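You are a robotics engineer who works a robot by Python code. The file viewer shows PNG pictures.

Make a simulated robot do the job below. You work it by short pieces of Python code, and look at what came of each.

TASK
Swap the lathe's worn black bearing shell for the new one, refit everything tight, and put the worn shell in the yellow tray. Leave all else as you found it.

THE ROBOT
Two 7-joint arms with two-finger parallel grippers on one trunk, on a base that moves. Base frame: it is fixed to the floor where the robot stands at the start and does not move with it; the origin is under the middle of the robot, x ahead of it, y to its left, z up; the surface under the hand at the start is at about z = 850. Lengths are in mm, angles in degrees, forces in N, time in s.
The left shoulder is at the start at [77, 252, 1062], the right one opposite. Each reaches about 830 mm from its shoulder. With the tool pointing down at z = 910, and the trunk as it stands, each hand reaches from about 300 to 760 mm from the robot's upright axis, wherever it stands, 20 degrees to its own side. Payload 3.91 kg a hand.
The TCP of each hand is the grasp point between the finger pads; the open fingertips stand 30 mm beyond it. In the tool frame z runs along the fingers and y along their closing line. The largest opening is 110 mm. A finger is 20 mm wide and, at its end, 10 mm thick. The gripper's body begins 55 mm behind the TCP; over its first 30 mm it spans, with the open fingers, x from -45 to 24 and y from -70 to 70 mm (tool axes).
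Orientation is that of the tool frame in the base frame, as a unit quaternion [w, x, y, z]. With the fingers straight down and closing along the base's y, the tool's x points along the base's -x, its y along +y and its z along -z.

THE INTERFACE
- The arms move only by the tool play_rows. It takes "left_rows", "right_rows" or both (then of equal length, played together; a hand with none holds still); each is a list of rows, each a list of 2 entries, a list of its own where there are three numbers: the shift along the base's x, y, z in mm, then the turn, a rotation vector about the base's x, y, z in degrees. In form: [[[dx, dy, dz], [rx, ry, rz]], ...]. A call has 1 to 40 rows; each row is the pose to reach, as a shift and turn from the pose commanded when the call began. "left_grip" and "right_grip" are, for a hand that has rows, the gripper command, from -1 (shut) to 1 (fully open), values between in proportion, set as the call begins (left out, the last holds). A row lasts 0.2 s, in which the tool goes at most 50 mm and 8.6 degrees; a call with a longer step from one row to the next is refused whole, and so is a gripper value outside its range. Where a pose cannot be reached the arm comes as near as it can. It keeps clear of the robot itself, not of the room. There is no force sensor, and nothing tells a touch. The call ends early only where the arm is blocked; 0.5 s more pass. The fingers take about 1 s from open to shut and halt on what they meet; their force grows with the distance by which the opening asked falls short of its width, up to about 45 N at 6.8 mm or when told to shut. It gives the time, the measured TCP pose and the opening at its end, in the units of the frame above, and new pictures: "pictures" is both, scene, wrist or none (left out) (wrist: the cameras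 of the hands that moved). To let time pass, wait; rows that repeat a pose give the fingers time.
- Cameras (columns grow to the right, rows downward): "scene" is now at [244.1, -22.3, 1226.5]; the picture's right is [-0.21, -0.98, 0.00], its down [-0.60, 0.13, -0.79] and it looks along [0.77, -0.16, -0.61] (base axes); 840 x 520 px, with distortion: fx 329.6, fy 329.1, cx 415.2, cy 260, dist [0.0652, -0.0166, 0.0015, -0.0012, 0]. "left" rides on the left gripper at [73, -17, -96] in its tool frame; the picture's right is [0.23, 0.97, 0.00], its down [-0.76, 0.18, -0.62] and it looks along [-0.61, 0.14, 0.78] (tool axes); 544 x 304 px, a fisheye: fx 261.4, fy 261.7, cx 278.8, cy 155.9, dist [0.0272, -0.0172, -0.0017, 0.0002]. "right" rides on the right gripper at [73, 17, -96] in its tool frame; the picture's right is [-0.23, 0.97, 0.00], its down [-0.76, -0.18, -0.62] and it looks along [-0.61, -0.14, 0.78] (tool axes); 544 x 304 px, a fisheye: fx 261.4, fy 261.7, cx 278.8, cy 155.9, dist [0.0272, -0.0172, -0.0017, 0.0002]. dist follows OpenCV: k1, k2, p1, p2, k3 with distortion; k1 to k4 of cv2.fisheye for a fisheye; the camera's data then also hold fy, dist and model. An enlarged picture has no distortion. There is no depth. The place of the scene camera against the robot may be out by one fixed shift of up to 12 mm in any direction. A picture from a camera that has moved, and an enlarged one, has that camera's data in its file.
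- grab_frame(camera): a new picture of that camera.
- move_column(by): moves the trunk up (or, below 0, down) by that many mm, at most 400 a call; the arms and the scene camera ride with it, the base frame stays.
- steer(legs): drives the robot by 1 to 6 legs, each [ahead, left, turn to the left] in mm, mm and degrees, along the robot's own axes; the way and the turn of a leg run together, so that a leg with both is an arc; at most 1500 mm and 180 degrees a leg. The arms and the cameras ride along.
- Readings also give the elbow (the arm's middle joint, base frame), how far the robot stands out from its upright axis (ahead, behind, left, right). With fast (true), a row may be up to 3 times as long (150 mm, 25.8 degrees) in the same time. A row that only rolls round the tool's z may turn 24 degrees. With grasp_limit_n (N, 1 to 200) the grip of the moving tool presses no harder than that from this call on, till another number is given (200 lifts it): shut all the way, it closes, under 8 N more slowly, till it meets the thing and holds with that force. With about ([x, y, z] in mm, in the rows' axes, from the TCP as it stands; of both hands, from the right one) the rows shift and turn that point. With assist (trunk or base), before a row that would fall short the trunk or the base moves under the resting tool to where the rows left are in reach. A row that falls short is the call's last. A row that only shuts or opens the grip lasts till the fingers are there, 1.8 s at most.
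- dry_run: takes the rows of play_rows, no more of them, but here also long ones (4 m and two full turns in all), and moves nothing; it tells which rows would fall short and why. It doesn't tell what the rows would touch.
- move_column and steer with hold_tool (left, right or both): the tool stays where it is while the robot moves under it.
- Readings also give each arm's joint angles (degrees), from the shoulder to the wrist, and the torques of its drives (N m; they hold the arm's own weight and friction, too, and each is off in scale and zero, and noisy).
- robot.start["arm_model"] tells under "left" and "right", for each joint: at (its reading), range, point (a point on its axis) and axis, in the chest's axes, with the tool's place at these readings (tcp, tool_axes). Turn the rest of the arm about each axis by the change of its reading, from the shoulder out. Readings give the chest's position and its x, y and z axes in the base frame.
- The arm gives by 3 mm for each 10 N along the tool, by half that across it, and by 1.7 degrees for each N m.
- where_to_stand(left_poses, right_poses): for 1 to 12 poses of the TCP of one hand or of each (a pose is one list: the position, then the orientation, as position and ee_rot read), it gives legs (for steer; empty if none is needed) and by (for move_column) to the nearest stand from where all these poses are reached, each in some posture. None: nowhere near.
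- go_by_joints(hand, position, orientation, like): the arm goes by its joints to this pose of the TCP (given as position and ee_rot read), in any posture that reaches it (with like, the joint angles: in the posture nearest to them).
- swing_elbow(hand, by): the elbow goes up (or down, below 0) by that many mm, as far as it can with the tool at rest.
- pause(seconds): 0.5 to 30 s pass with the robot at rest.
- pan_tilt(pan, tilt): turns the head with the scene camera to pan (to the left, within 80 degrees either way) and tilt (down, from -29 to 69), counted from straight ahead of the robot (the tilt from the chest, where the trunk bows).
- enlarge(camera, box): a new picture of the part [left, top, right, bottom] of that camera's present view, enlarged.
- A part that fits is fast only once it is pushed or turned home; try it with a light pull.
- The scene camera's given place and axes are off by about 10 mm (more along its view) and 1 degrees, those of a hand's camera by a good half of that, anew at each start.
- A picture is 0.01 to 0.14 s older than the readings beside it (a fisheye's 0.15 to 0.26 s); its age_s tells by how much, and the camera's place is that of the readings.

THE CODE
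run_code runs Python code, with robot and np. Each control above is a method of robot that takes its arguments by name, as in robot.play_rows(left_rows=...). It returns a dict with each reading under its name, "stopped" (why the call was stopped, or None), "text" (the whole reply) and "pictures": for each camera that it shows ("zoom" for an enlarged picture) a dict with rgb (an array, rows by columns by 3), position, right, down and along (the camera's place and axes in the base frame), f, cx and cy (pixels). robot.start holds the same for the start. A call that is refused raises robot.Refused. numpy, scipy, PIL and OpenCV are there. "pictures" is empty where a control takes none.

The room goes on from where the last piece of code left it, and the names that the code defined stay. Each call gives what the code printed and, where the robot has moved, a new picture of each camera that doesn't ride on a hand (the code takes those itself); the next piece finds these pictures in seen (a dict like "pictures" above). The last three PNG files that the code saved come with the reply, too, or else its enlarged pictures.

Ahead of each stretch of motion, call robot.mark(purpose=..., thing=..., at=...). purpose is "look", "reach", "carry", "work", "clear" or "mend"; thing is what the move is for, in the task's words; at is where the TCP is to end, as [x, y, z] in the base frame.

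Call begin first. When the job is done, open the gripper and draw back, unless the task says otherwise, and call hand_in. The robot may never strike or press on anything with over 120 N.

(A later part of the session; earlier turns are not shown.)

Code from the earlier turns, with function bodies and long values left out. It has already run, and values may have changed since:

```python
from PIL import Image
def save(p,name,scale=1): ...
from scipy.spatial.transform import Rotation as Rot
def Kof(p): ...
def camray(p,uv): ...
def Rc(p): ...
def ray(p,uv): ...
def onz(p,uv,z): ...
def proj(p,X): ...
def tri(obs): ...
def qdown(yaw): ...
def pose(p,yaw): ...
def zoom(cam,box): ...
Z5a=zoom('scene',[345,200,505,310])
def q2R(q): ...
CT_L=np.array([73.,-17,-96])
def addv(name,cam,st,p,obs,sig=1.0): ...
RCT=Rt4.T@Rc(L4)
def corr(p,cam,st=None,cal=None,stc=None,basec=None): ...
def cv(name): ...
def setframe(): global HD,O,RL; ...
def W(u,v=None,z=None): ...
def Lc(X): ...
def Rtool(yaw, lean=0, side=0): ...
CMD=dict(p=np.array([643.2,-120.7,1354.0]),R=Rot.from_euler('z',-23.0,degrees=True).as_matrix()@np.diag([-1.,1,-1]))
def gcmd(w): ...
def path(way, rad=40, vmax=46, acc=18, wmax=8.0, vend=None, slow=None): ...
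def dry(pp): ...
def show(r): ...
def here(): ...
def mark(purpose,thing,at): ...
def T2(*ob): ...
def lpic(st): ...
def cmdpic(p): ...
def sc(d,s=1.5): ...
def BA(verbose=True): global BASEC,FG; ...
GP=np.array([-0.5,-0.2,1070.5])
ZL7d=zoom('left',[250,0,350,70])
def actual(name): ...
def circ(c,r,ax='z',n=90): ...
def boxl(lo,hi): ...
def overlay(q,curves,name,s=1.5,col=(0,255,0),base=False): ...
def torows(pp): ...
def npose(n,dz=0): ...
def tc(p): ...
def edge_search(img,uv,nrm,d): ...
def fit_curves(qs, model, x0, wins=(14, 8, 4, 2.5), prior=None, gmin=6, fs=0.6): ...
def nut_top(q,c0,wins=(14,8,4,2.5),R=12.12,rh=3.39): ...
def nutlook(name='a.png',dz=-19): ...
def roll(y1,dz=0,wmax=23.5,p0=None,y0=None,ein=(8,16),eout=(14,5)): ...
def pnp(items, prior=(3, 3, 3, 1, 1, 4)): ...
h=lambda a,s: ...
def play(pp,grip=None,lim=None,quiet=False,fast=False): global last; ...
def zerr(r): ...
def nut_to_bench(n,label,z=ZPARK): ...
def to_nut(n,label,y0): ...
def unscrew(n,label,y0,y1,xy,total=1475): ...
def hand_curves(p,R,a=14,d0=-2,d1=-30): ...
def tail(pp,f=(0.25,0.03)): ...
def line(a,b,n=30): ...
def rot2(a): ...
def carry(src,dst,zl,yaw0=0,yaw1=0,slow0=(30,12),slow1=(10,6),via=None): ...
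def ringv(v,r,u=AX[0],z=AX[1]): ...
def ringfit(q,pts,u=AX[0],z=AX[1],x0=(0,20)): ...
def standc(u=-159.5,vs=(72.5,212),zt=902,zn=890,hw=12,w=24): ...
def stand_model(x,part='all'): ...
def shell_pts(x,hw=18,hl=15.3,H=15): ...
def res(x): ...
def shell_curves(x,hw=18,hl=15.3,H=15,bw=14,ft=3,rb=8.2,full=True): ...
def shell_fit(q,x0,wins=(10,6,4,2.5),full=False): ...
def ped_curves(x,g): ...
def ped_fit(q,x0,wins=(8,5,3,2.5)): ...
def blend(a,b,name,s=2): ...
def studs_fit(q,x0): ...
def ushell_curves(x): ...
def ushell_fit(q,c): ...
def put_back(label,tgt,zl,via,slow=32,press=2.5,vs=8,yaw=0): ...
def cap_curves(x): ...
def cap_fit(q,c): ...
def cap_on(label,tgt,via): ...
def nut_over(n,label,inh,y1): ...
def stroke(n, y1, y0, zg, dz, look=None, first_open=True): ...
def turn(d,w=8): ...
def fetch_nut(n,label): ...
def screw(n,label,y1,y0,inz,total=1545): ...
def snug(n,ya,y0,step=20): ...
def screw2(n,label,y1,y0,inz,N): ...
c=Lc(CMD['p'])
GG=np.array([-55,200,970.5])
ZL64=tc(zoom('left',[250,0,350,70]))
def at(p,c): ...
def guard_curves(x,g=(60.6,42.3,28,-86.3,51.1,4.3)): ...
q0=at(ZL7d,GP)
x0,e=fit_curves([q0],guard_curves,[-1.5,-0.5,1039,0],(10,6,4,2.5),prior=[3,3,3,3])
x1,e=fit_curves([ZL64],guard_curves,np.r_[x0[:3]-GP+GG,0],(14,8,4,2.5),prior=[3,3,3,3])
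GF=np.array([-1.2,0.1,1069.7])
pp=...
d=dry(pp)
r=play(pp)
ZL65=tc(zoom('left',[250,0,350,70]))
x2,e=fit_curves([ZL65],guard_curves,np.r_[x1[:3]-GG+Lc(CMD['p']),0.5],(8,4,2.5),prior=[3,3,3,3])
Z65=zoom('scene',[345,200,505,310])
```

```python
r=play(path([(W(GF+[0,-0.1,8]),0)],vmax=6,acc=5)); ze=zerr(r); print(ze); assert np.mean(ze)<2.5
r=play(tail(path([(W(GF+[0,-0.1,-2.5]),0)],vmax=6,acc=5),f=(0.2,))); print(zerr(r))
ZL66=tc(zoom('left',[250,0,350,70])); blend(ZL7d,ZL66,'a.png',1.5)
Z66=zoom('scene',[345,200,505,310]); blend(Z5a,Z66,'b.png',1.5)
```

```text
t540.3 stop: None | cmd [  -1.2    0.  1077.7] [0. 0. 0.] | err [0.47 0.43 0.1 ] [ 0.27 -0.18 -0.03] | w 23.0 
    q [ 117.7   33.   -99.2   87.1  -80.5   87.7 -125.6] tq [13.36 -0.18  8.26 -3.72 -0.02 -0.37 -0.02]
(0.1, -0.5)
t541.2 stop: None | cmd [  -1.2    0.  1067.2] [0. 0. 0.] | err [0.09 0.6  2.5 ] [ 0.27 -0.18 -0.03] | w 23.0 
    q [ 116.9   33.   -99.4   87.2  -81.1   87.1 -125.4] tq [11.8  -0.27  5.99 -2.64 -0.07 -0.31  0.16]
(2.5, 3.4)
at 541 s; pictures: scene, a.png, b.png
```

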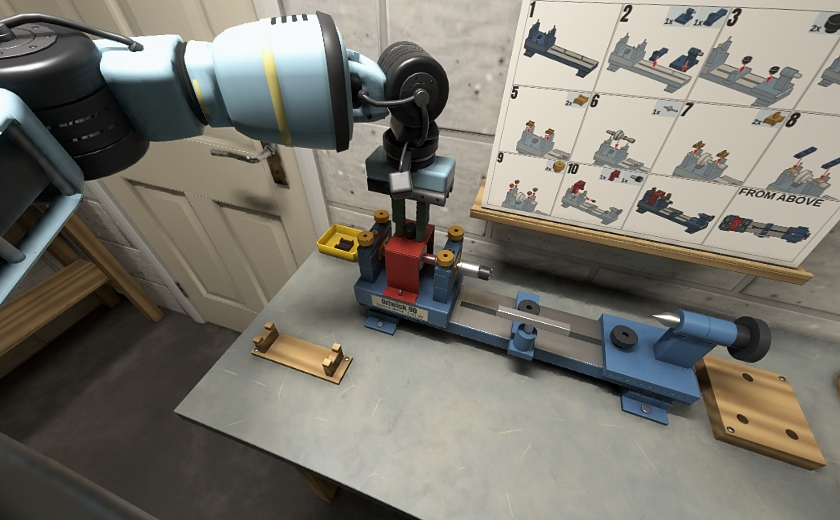

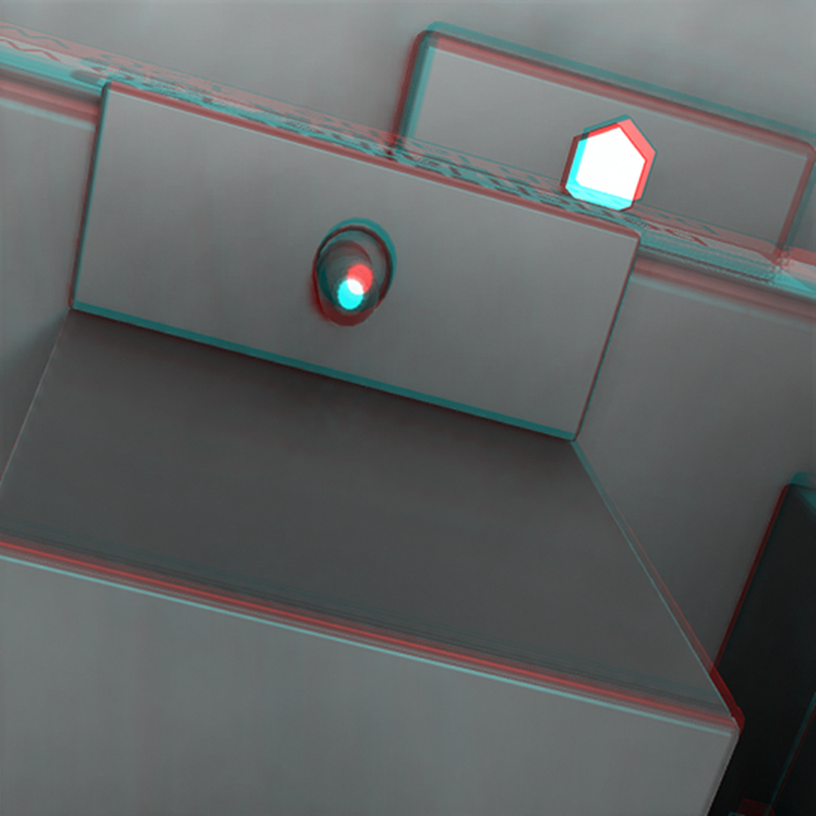

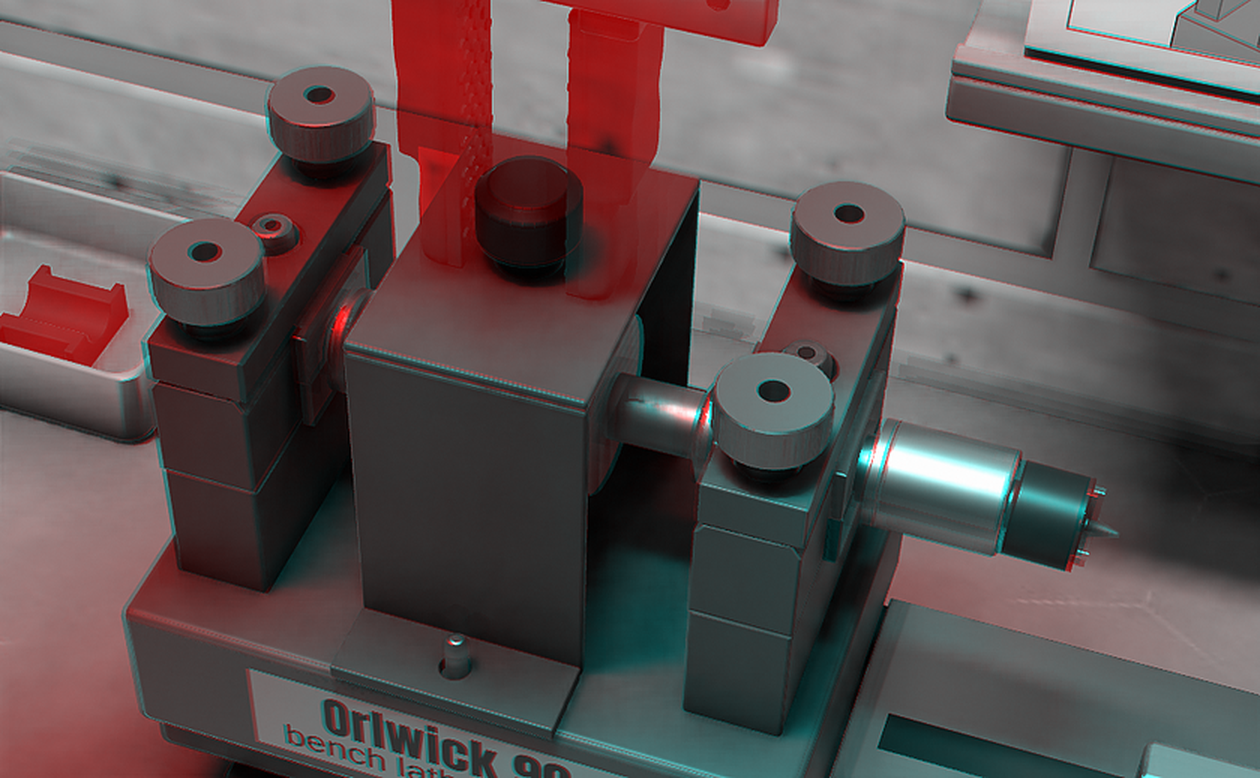

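```python
END=np.array([-100,10,1290.])
mark('clear','the red guard',W(END))
r=play([here()],grip=56,quiet=True)
r=play(path([(W(GF[0],GF[1],1150),0),(W(END),0)],rad=[45],slow=[(0,15,18)]) [:3],quiet=True) if False else None
pp=path([(W(GF[0],GF[1],1160),0),(W(END),0)],rad=[45],slow=[(0,15,18)])
d=dry(pp); assert d.startswith('every'),d
r=play(tail(pp,f=(0.2,)),grip=76)
Z67=zoom('scene',[345,200,505,310]); save(Z67,'a.png',1.5)
Z68=zoom('scene',[300,205,400,275]); save(Z68,'b.png')
a=Image.fromarray(Z5a['rgb'][230:420,520:780]).resize((1040,760),Image.LANCZOS); b=Image.fromarray(Z67['rgb'][230:420,520:780]).resize((1040,760),Image.LANCZOS)
Image.fromarray(np.vstack([np.array(a),np.array(b)])).save('c.png')
```

```text
t544.6 stop: None | cmd [-100.   10. 1290.] [0. 0. 0.] | err [-0.28  0.81  0.4 ] [-0.07 -0.25 -0.03] | w 76.1 
    q [ 141.8   37.2  -92.8   94.1  -60.2  105.9 -118.2] tq [10.28 -1.63  6.74 -6.05  0.05 -0.3   0.09]
at 545 s; pictures: scene, a.png, b.png, c.png
```

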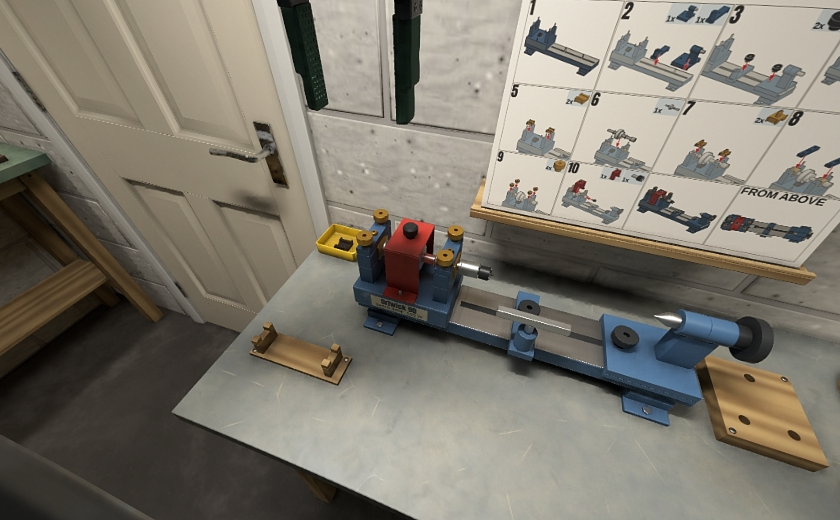

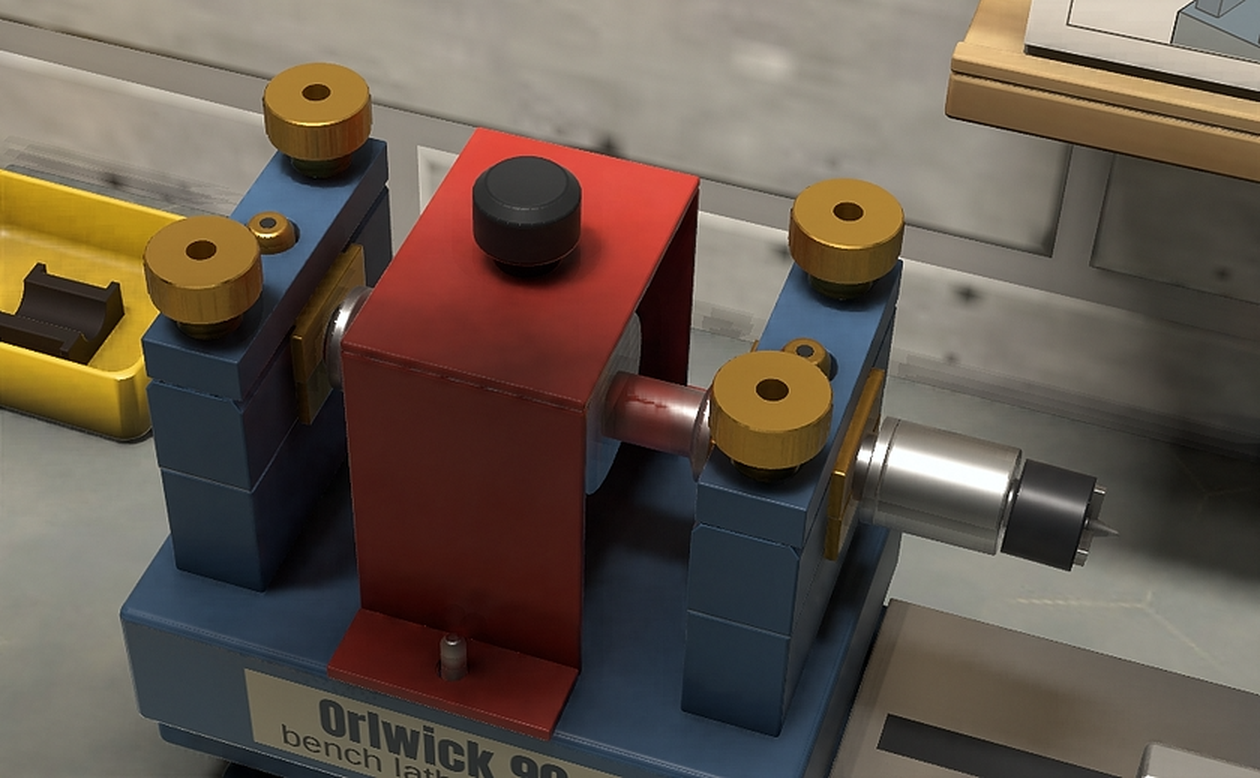

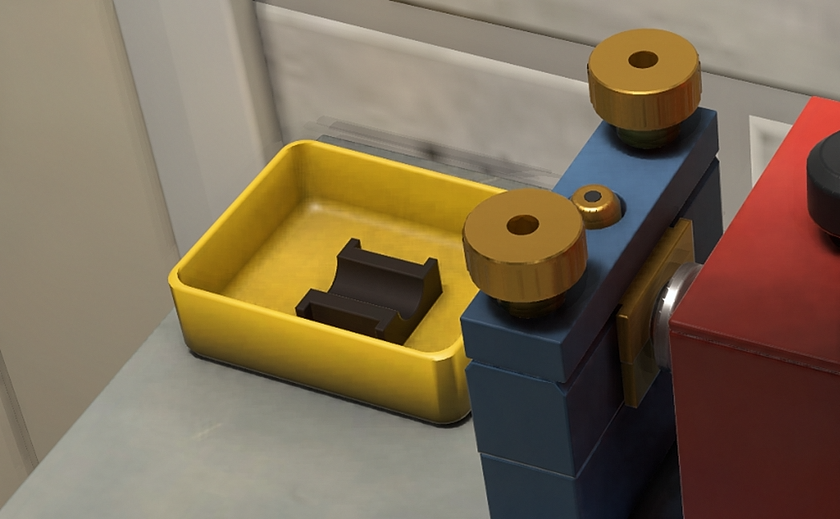

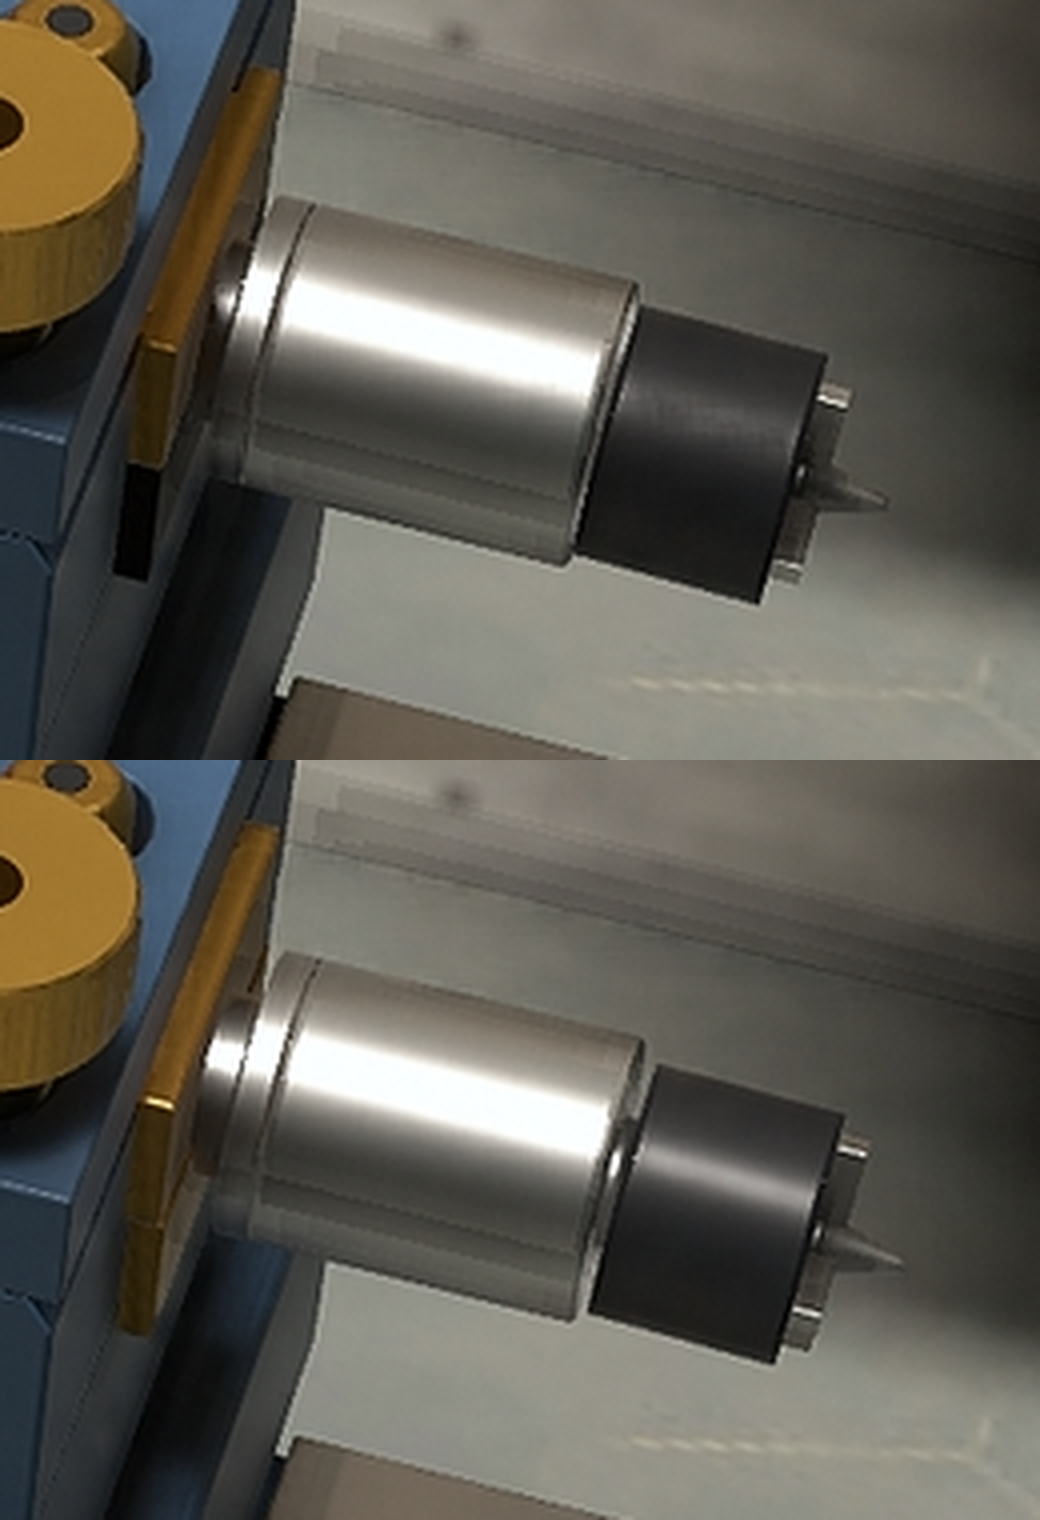

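```python
from PIL import ImageDraw
def strip(items,box,s,name,cols=4):
    ims=[]
    for n,p in items:
        im=Image.fromarray(p['rgb']).crop(box); im=im.resize((im.width*s,im.height*s),Image.LANCZOS); ImageDraw.Draw(im).text((4,4),n,fill=(255,255,0)); ims.append(np.array(im))
    while len(ims)%cols: ims.append(np.zeros_like(ims[0]))
    Image.fromarray(np.vstack([np.hstack(ims[i:i+cols]) for i in range(0,len(ims),cols)])).save(name)
strip([(n,globals()[n]) for n in ('ZL35','ZL36','ZL37','ZL38','ZL39','ZL49','ZL50','ZL51','ZL52')],(0,160,70,240),5,'a.png',3)
strip([(n,globals()[n]) for n in ('Z5a','Z8a','Z14','Z24','Z34','Z51','Z54','Z56','Z58','Z61','Z65','Z67')],(650,285,755,395),3,'b.png',4)
ZL68=tc(zoom('left',[150,60,300,170])); save(ZL68,'c.png',1.6)
```

```text
at 545 s; pictures: a.png, b.png, c.png
```

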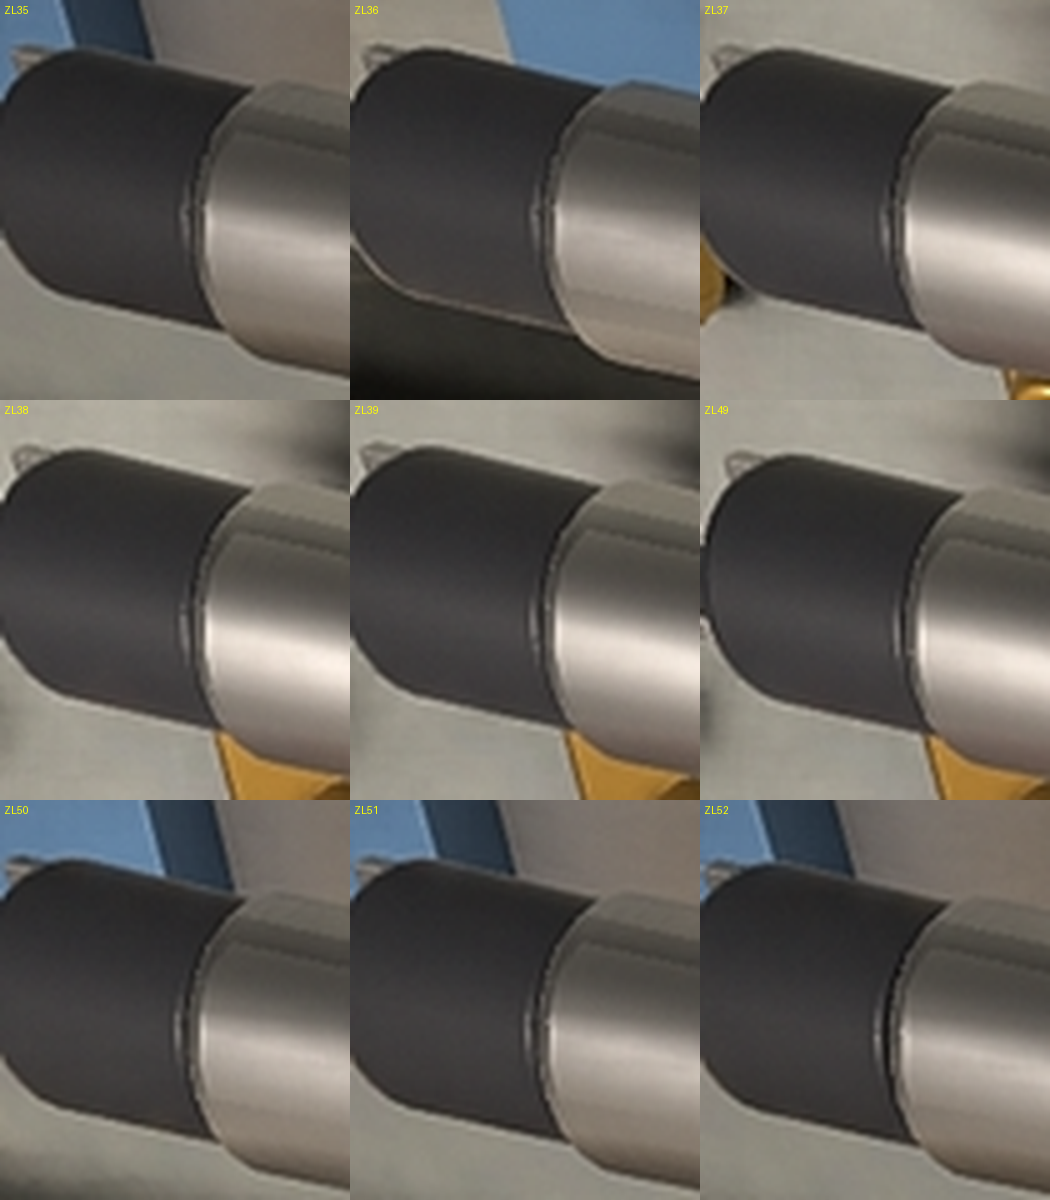

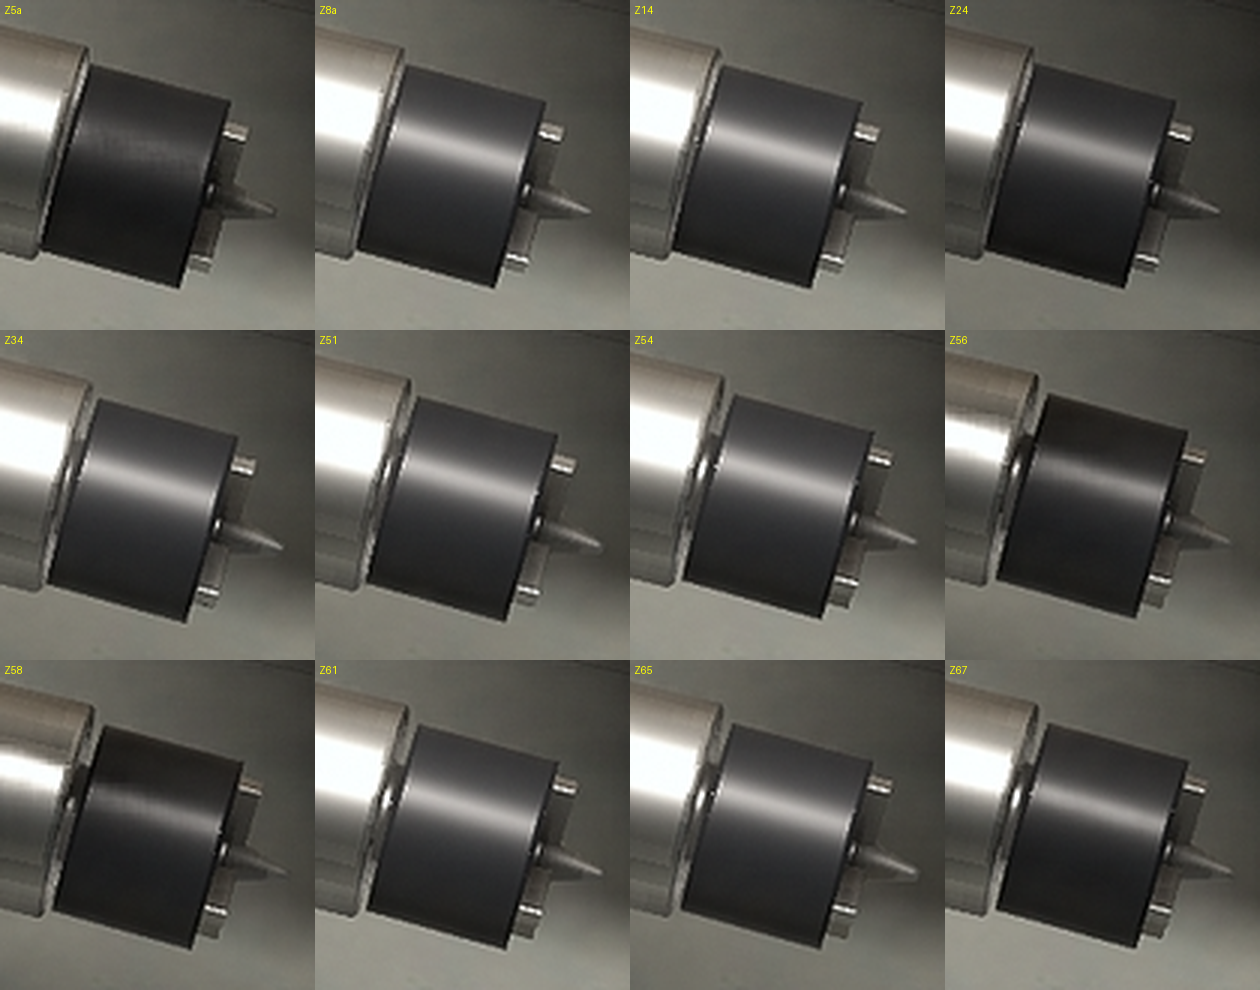

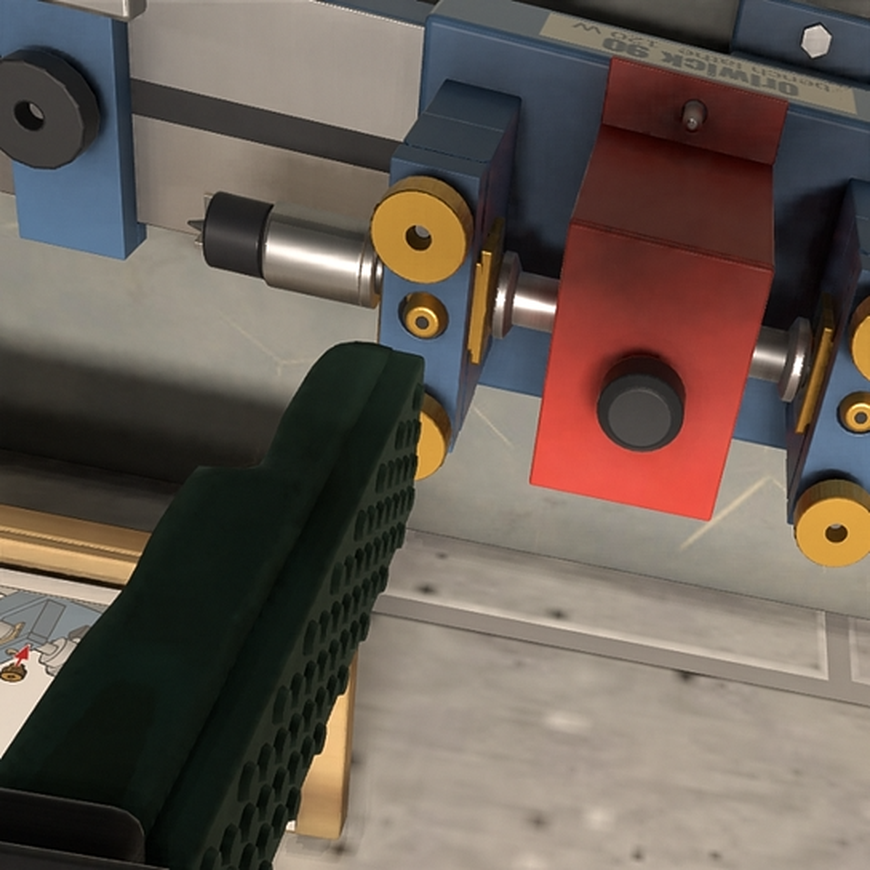

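```python
CP=np.array([-1.5,-156.0,1020.0])
mark('mend','the drive centre in the spindle',W(CP+[0,9,0]))
pp=tail(path([(W(CP[0],CP[1],1115),0),(W(CP),0)],rad=[45],slow=[(-25,0,12)]))
d=dry(pp); assert d.startswith('every'),d
r=play(pp,grip=0)
ZL69=tc(zoom('left',[235,65,375,190]))
overlay(ZL69,[ringv(-117.5,11,-1.5,999.6),ringv(-133,11,-1.5,999.6),ringv(-141,0.5,-1.5,999.6)],'a.png',1.6)
Z69=zoom('scene',[450,235,530,305]); save(Z69,'b.png')
```

```text
t547.5 stop: None | cmd [  -1.5 -156.  1020. ] [0. 0. 0.] | err [ 0.76 -0.21  0.8 ] [-0.07 -0.25 -0.03] | w 0.0 
    q [ 114.5    9.4 -104.5   73.1  -78.7   79.8 -117. ] tq [13.72  1.98  7.39 -3.92  0.05 -0.41  0.02]
at 548 s; pictures: scene, a.png, b.png
```

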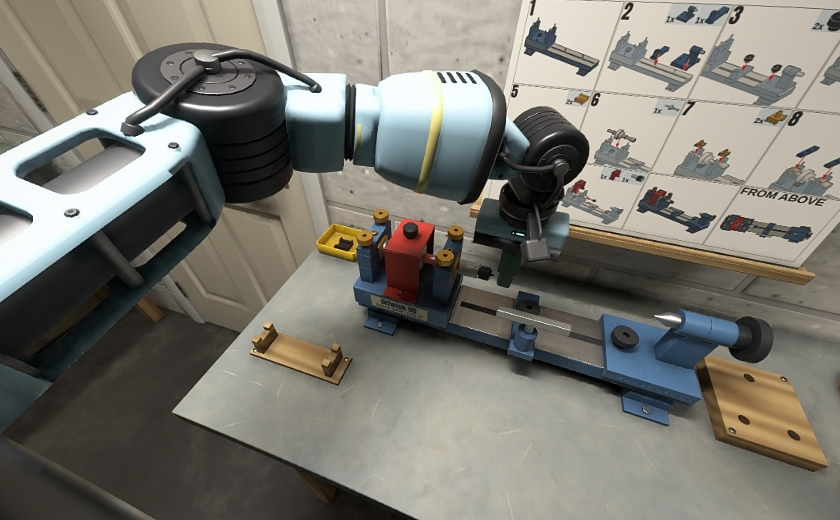

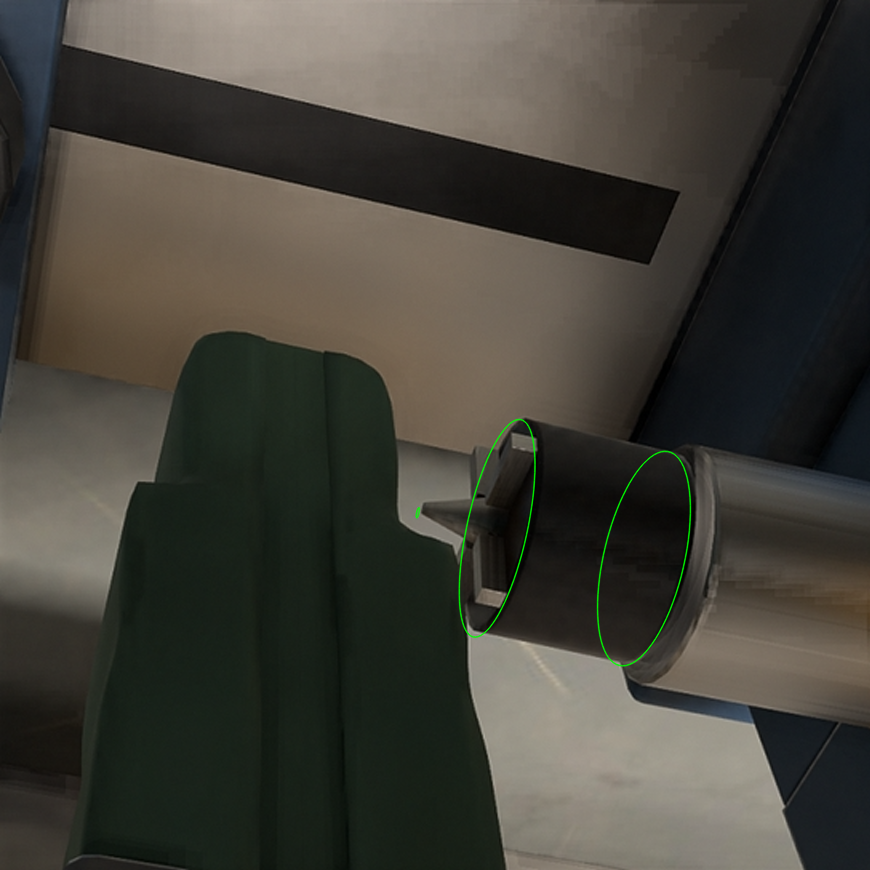

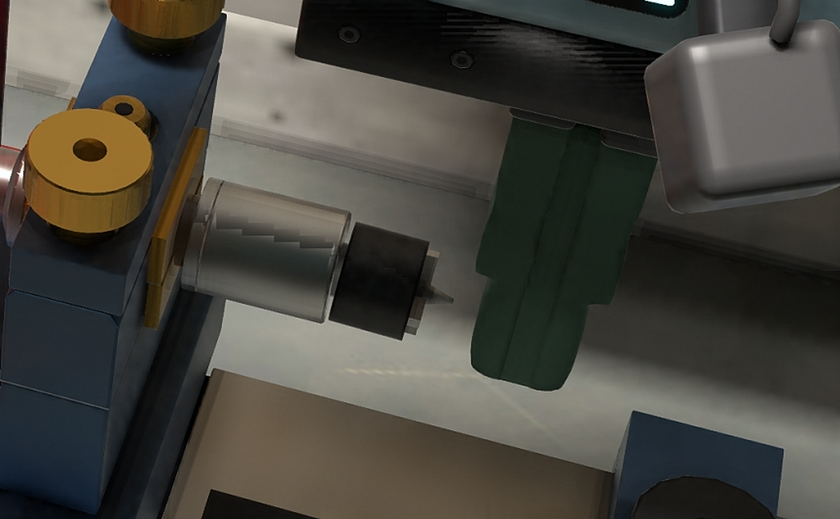

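```python
print(CMD, here())
Zc=zoom('scene',[450,235,530,305])
pl=robot.grab_frame(camera='left')
save(Zc,'zc.png',1) if False else None
```

```text
{'p': array([ 723.67, -221.93, 1020.  ]), 'R': array([[-0.93,  0.37,  0.  ],
       [ 0.37,  0.93,  0.  ],
       [ 0.  ,  0.  , -1.  ]]), 'a': array([0., 0., 0.]), 'g': 0} [ 723.67 -221.93 1020.      0.      0.      0.  ]
at 548 s; pictures: 633_zoom.png
```

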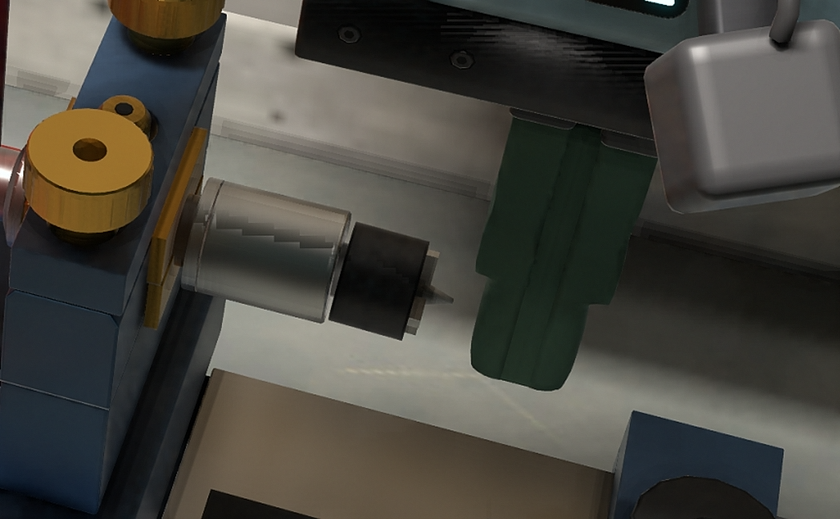

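```python
mark('mend','drive centre of the spindle',W(-1.5,-147,1020))
r=play(tail(path([(W(-1.5,-147,1020),0)],vmax=4,acc=4),f=(0.2,)))
Z70=zoom('scene',[450,235,530,305])
```

```text
t548.5 stop: None | cmd [  -1.5 -147.  1020. ] [0. 0. 0.] | err [-0.34 -1.79  0.3 ] [-0.18 -0.27 -0.14] | w 0.0 
    q [ 114.6   10.9 -104.5   74.4  -78.8   79.6 -117.2] tq [13.33  3.56  6.24 -4.17 -0.41  0.15 -0.07]
at 549 s; pictures: scene, 636_zoom.png
```

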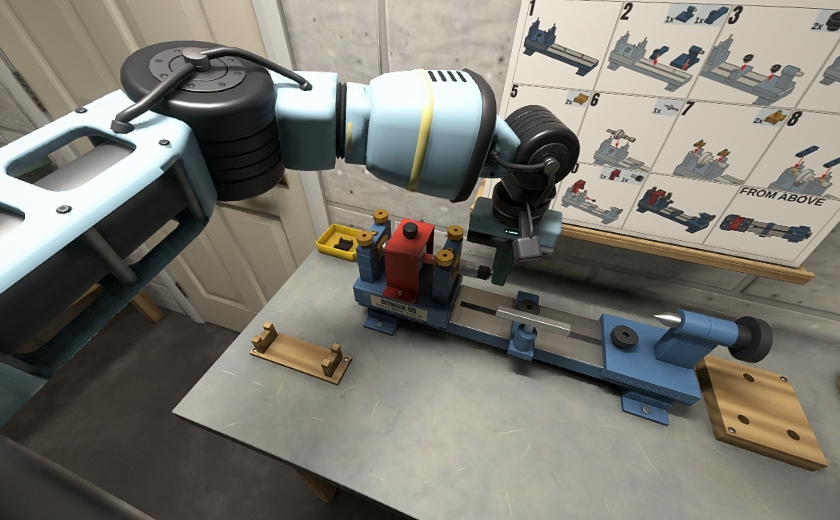

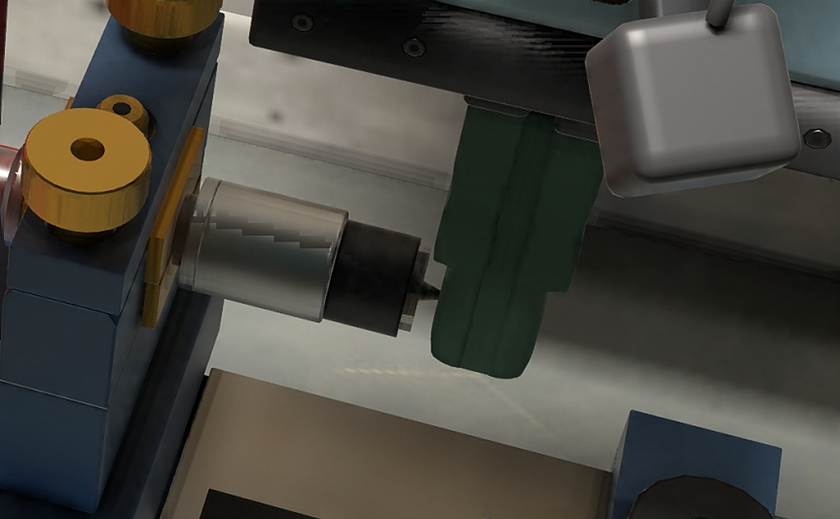

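```python
Zn=zoom('scene',[345,200,505,310])
from PIL import Image
a=Z5a['rgb']; b=Zn['rgb']
print(a.shape,b.shape, Z5a['position'],Zn['position'], Z5a['along'],Zn['along'])
h,w=a.shape[:2]
box=(int(w*0.55),int(h*0.45),w,int(h*0.85))
A=Image.fromarray(a).crop(box); B=Image.fromarray(b).crop(box)
s=3
im=Image.new('RGB',(A.width*s,A.height*s*2))
im.paste(A.resize((A.width*s,A.height*s),Image.LANCZOS),(0,0)); im.paste(B.resize((A.width*s,A.height*s),Image.LANCZOS),(0,A.height*s))
im.save('cmp_c.png')
```

```text
(519, 840, 3) (519, 840, 3) [ 379.3  -64.5 1385.4] [ 379.   -65.  1385.2] [ 0.72 -0.04 -0.69] [ 0.72 -0.04 -0.69]
at 549 s; pictures: cmp_c.png
```

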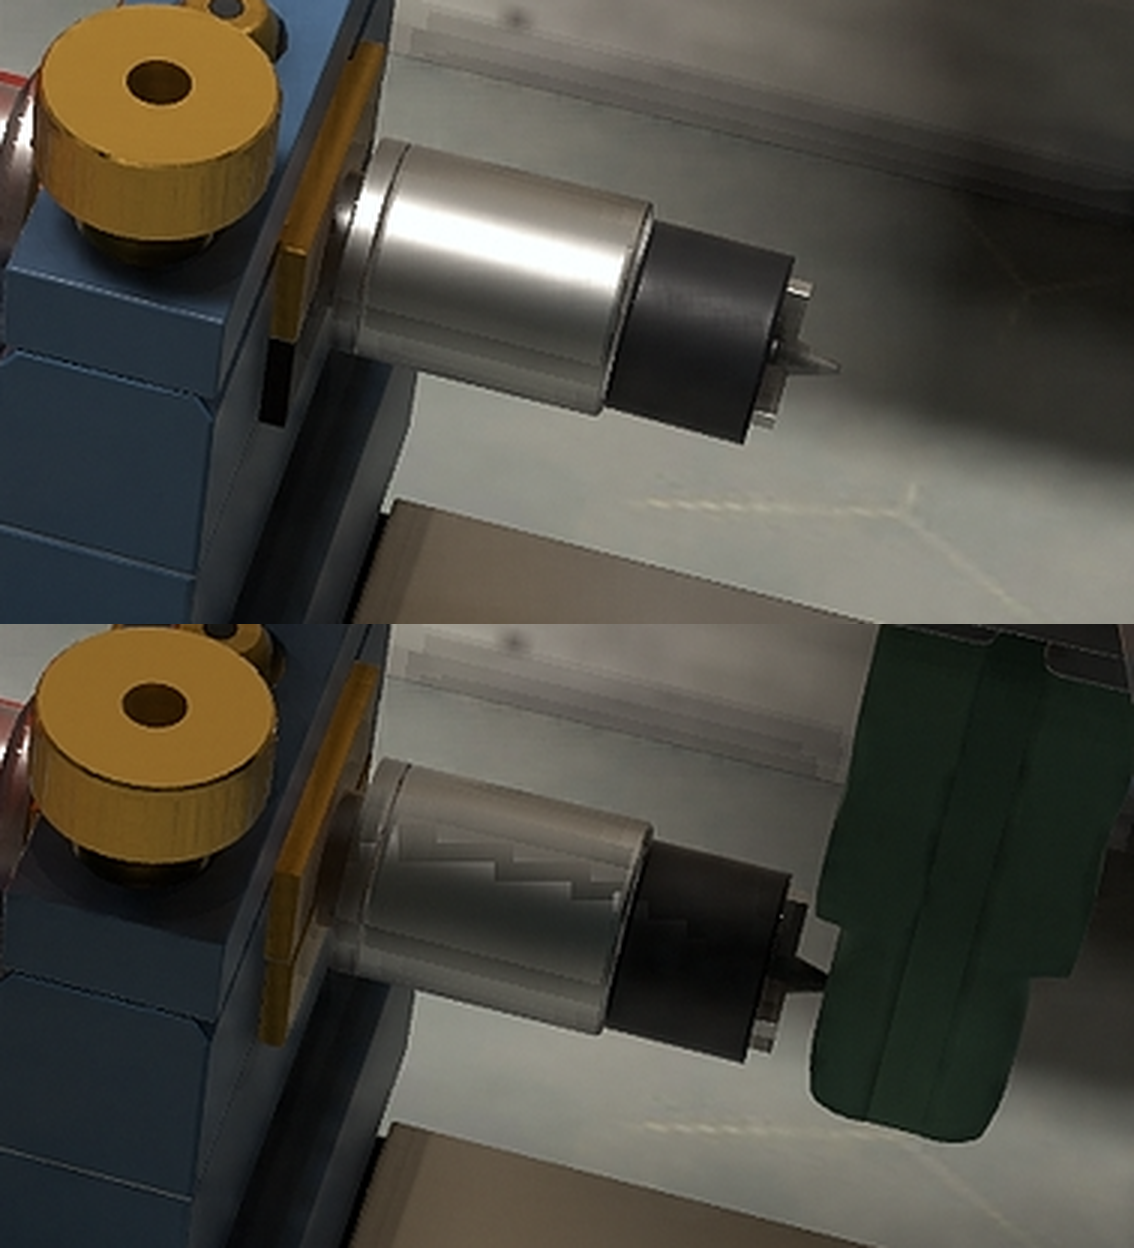

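```python
END=(-100,10,1290)
mark('clear','lathe',W(*END))
p1=path([(W(-1.5,-163,1020),0),(W(-8,-163,1110),0)],rad=12,vmax=36,acc=14)
print(len(p1))
r=play(p1)
p2=path([(W(-30,-150,1190),0),(W(*END),0)],rad=60)
print(len(p2)); dry(p2)
r=play(p2,grip=110)
Zf=zoom('scene',[345,200,505,310])
Zf2=zoom('scene',[300,200,400,280])
```

```text
6
t550.1 stop: None | cmd [  -8. -163. 1110.] [0. 0. 0.] | err [0.49 0.79 1.4 ] [-0.07 -0.25 -0.03] | w 0.0 
    q [ 122.3    8.9 -100.5   72.1  -72.9   87.4 -117.3] tq [13.68  2.56  7.27 -5.09  0.08 -0.34 -0.05]
9
t552.4 stop: None | cmd [-100.   10. 1290.] [0. 0. 0.] | err [-0.44  0.11 -1.  ] [-0.03 -0.47 -0.14] | w 109.7 
    q [ 140.3   37.4  -91.3   94.5  -61.2  106.3 -117.7] tq [10.46 -2.06  6.62 -6.17  0.17 -0.28  0.11]
at 552 s; pictures: scene, 642_zoom.png, 643_zoom.png
```

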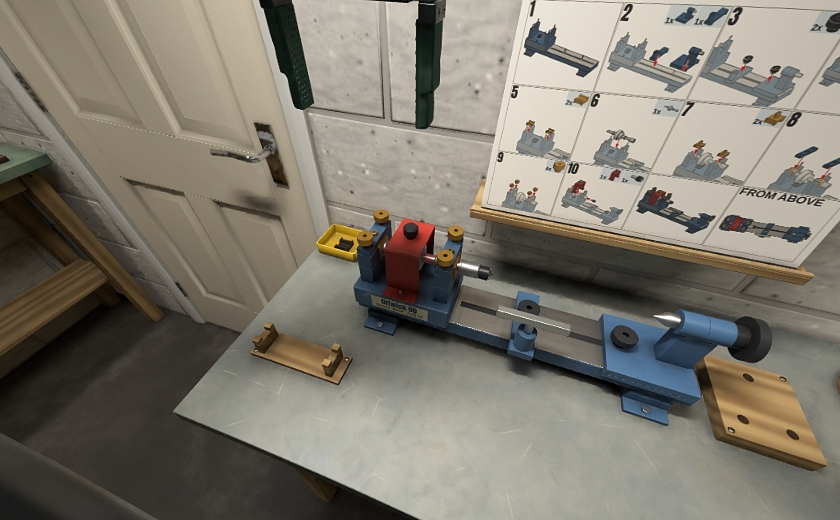

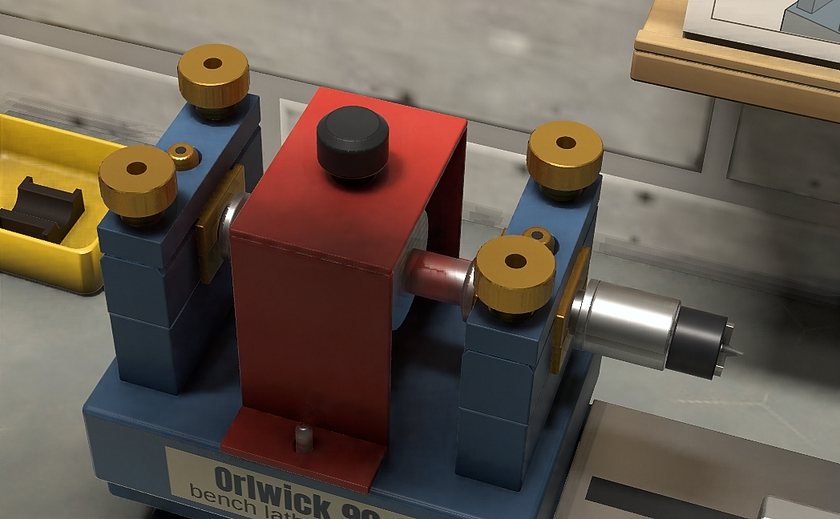

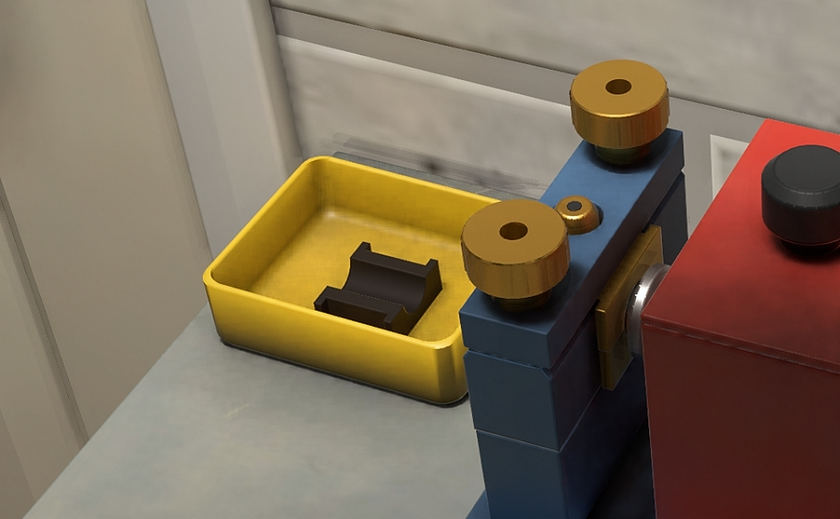

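```python
a=Z5a['rgb']; b=Zf['rgb']
im=Image.new('RGB',(840,519*2)); im.paste(Image.fromarray(a),(0,0)); im.paste(Image.fromarray(b),(0,519)); im.save('final_cmp.png')
Zg=zoom('scene',[450,235,530,305])
Image.fromarray(Zg['rgb']).save('final_centre.png')
```

```text
at 552 s; pictures: final_cmp.png, final_centre.png
```

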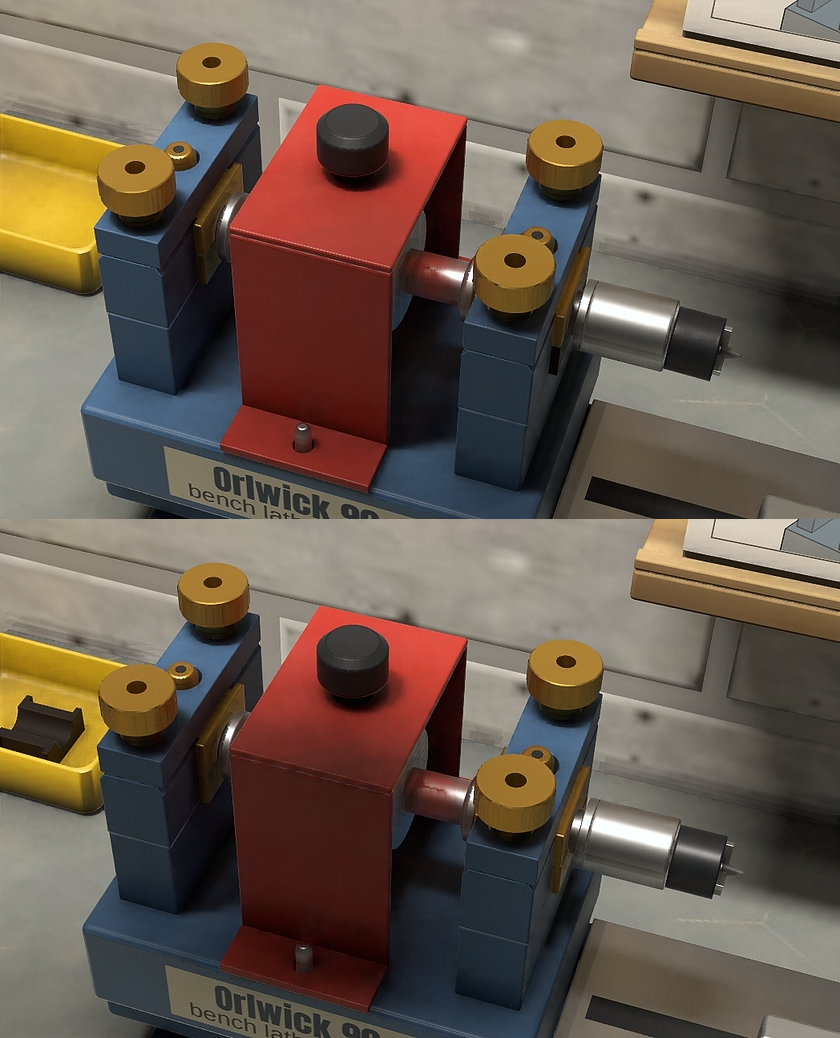

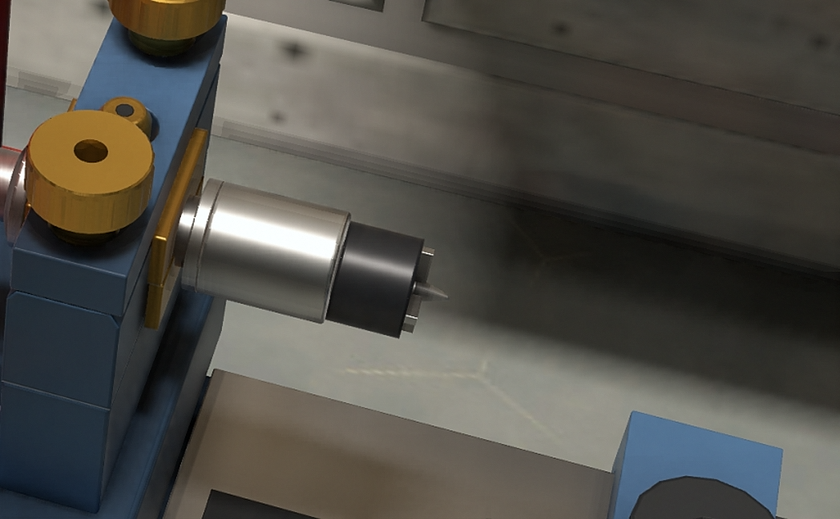

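Request:
hand_in()

```text
Handed in.
```

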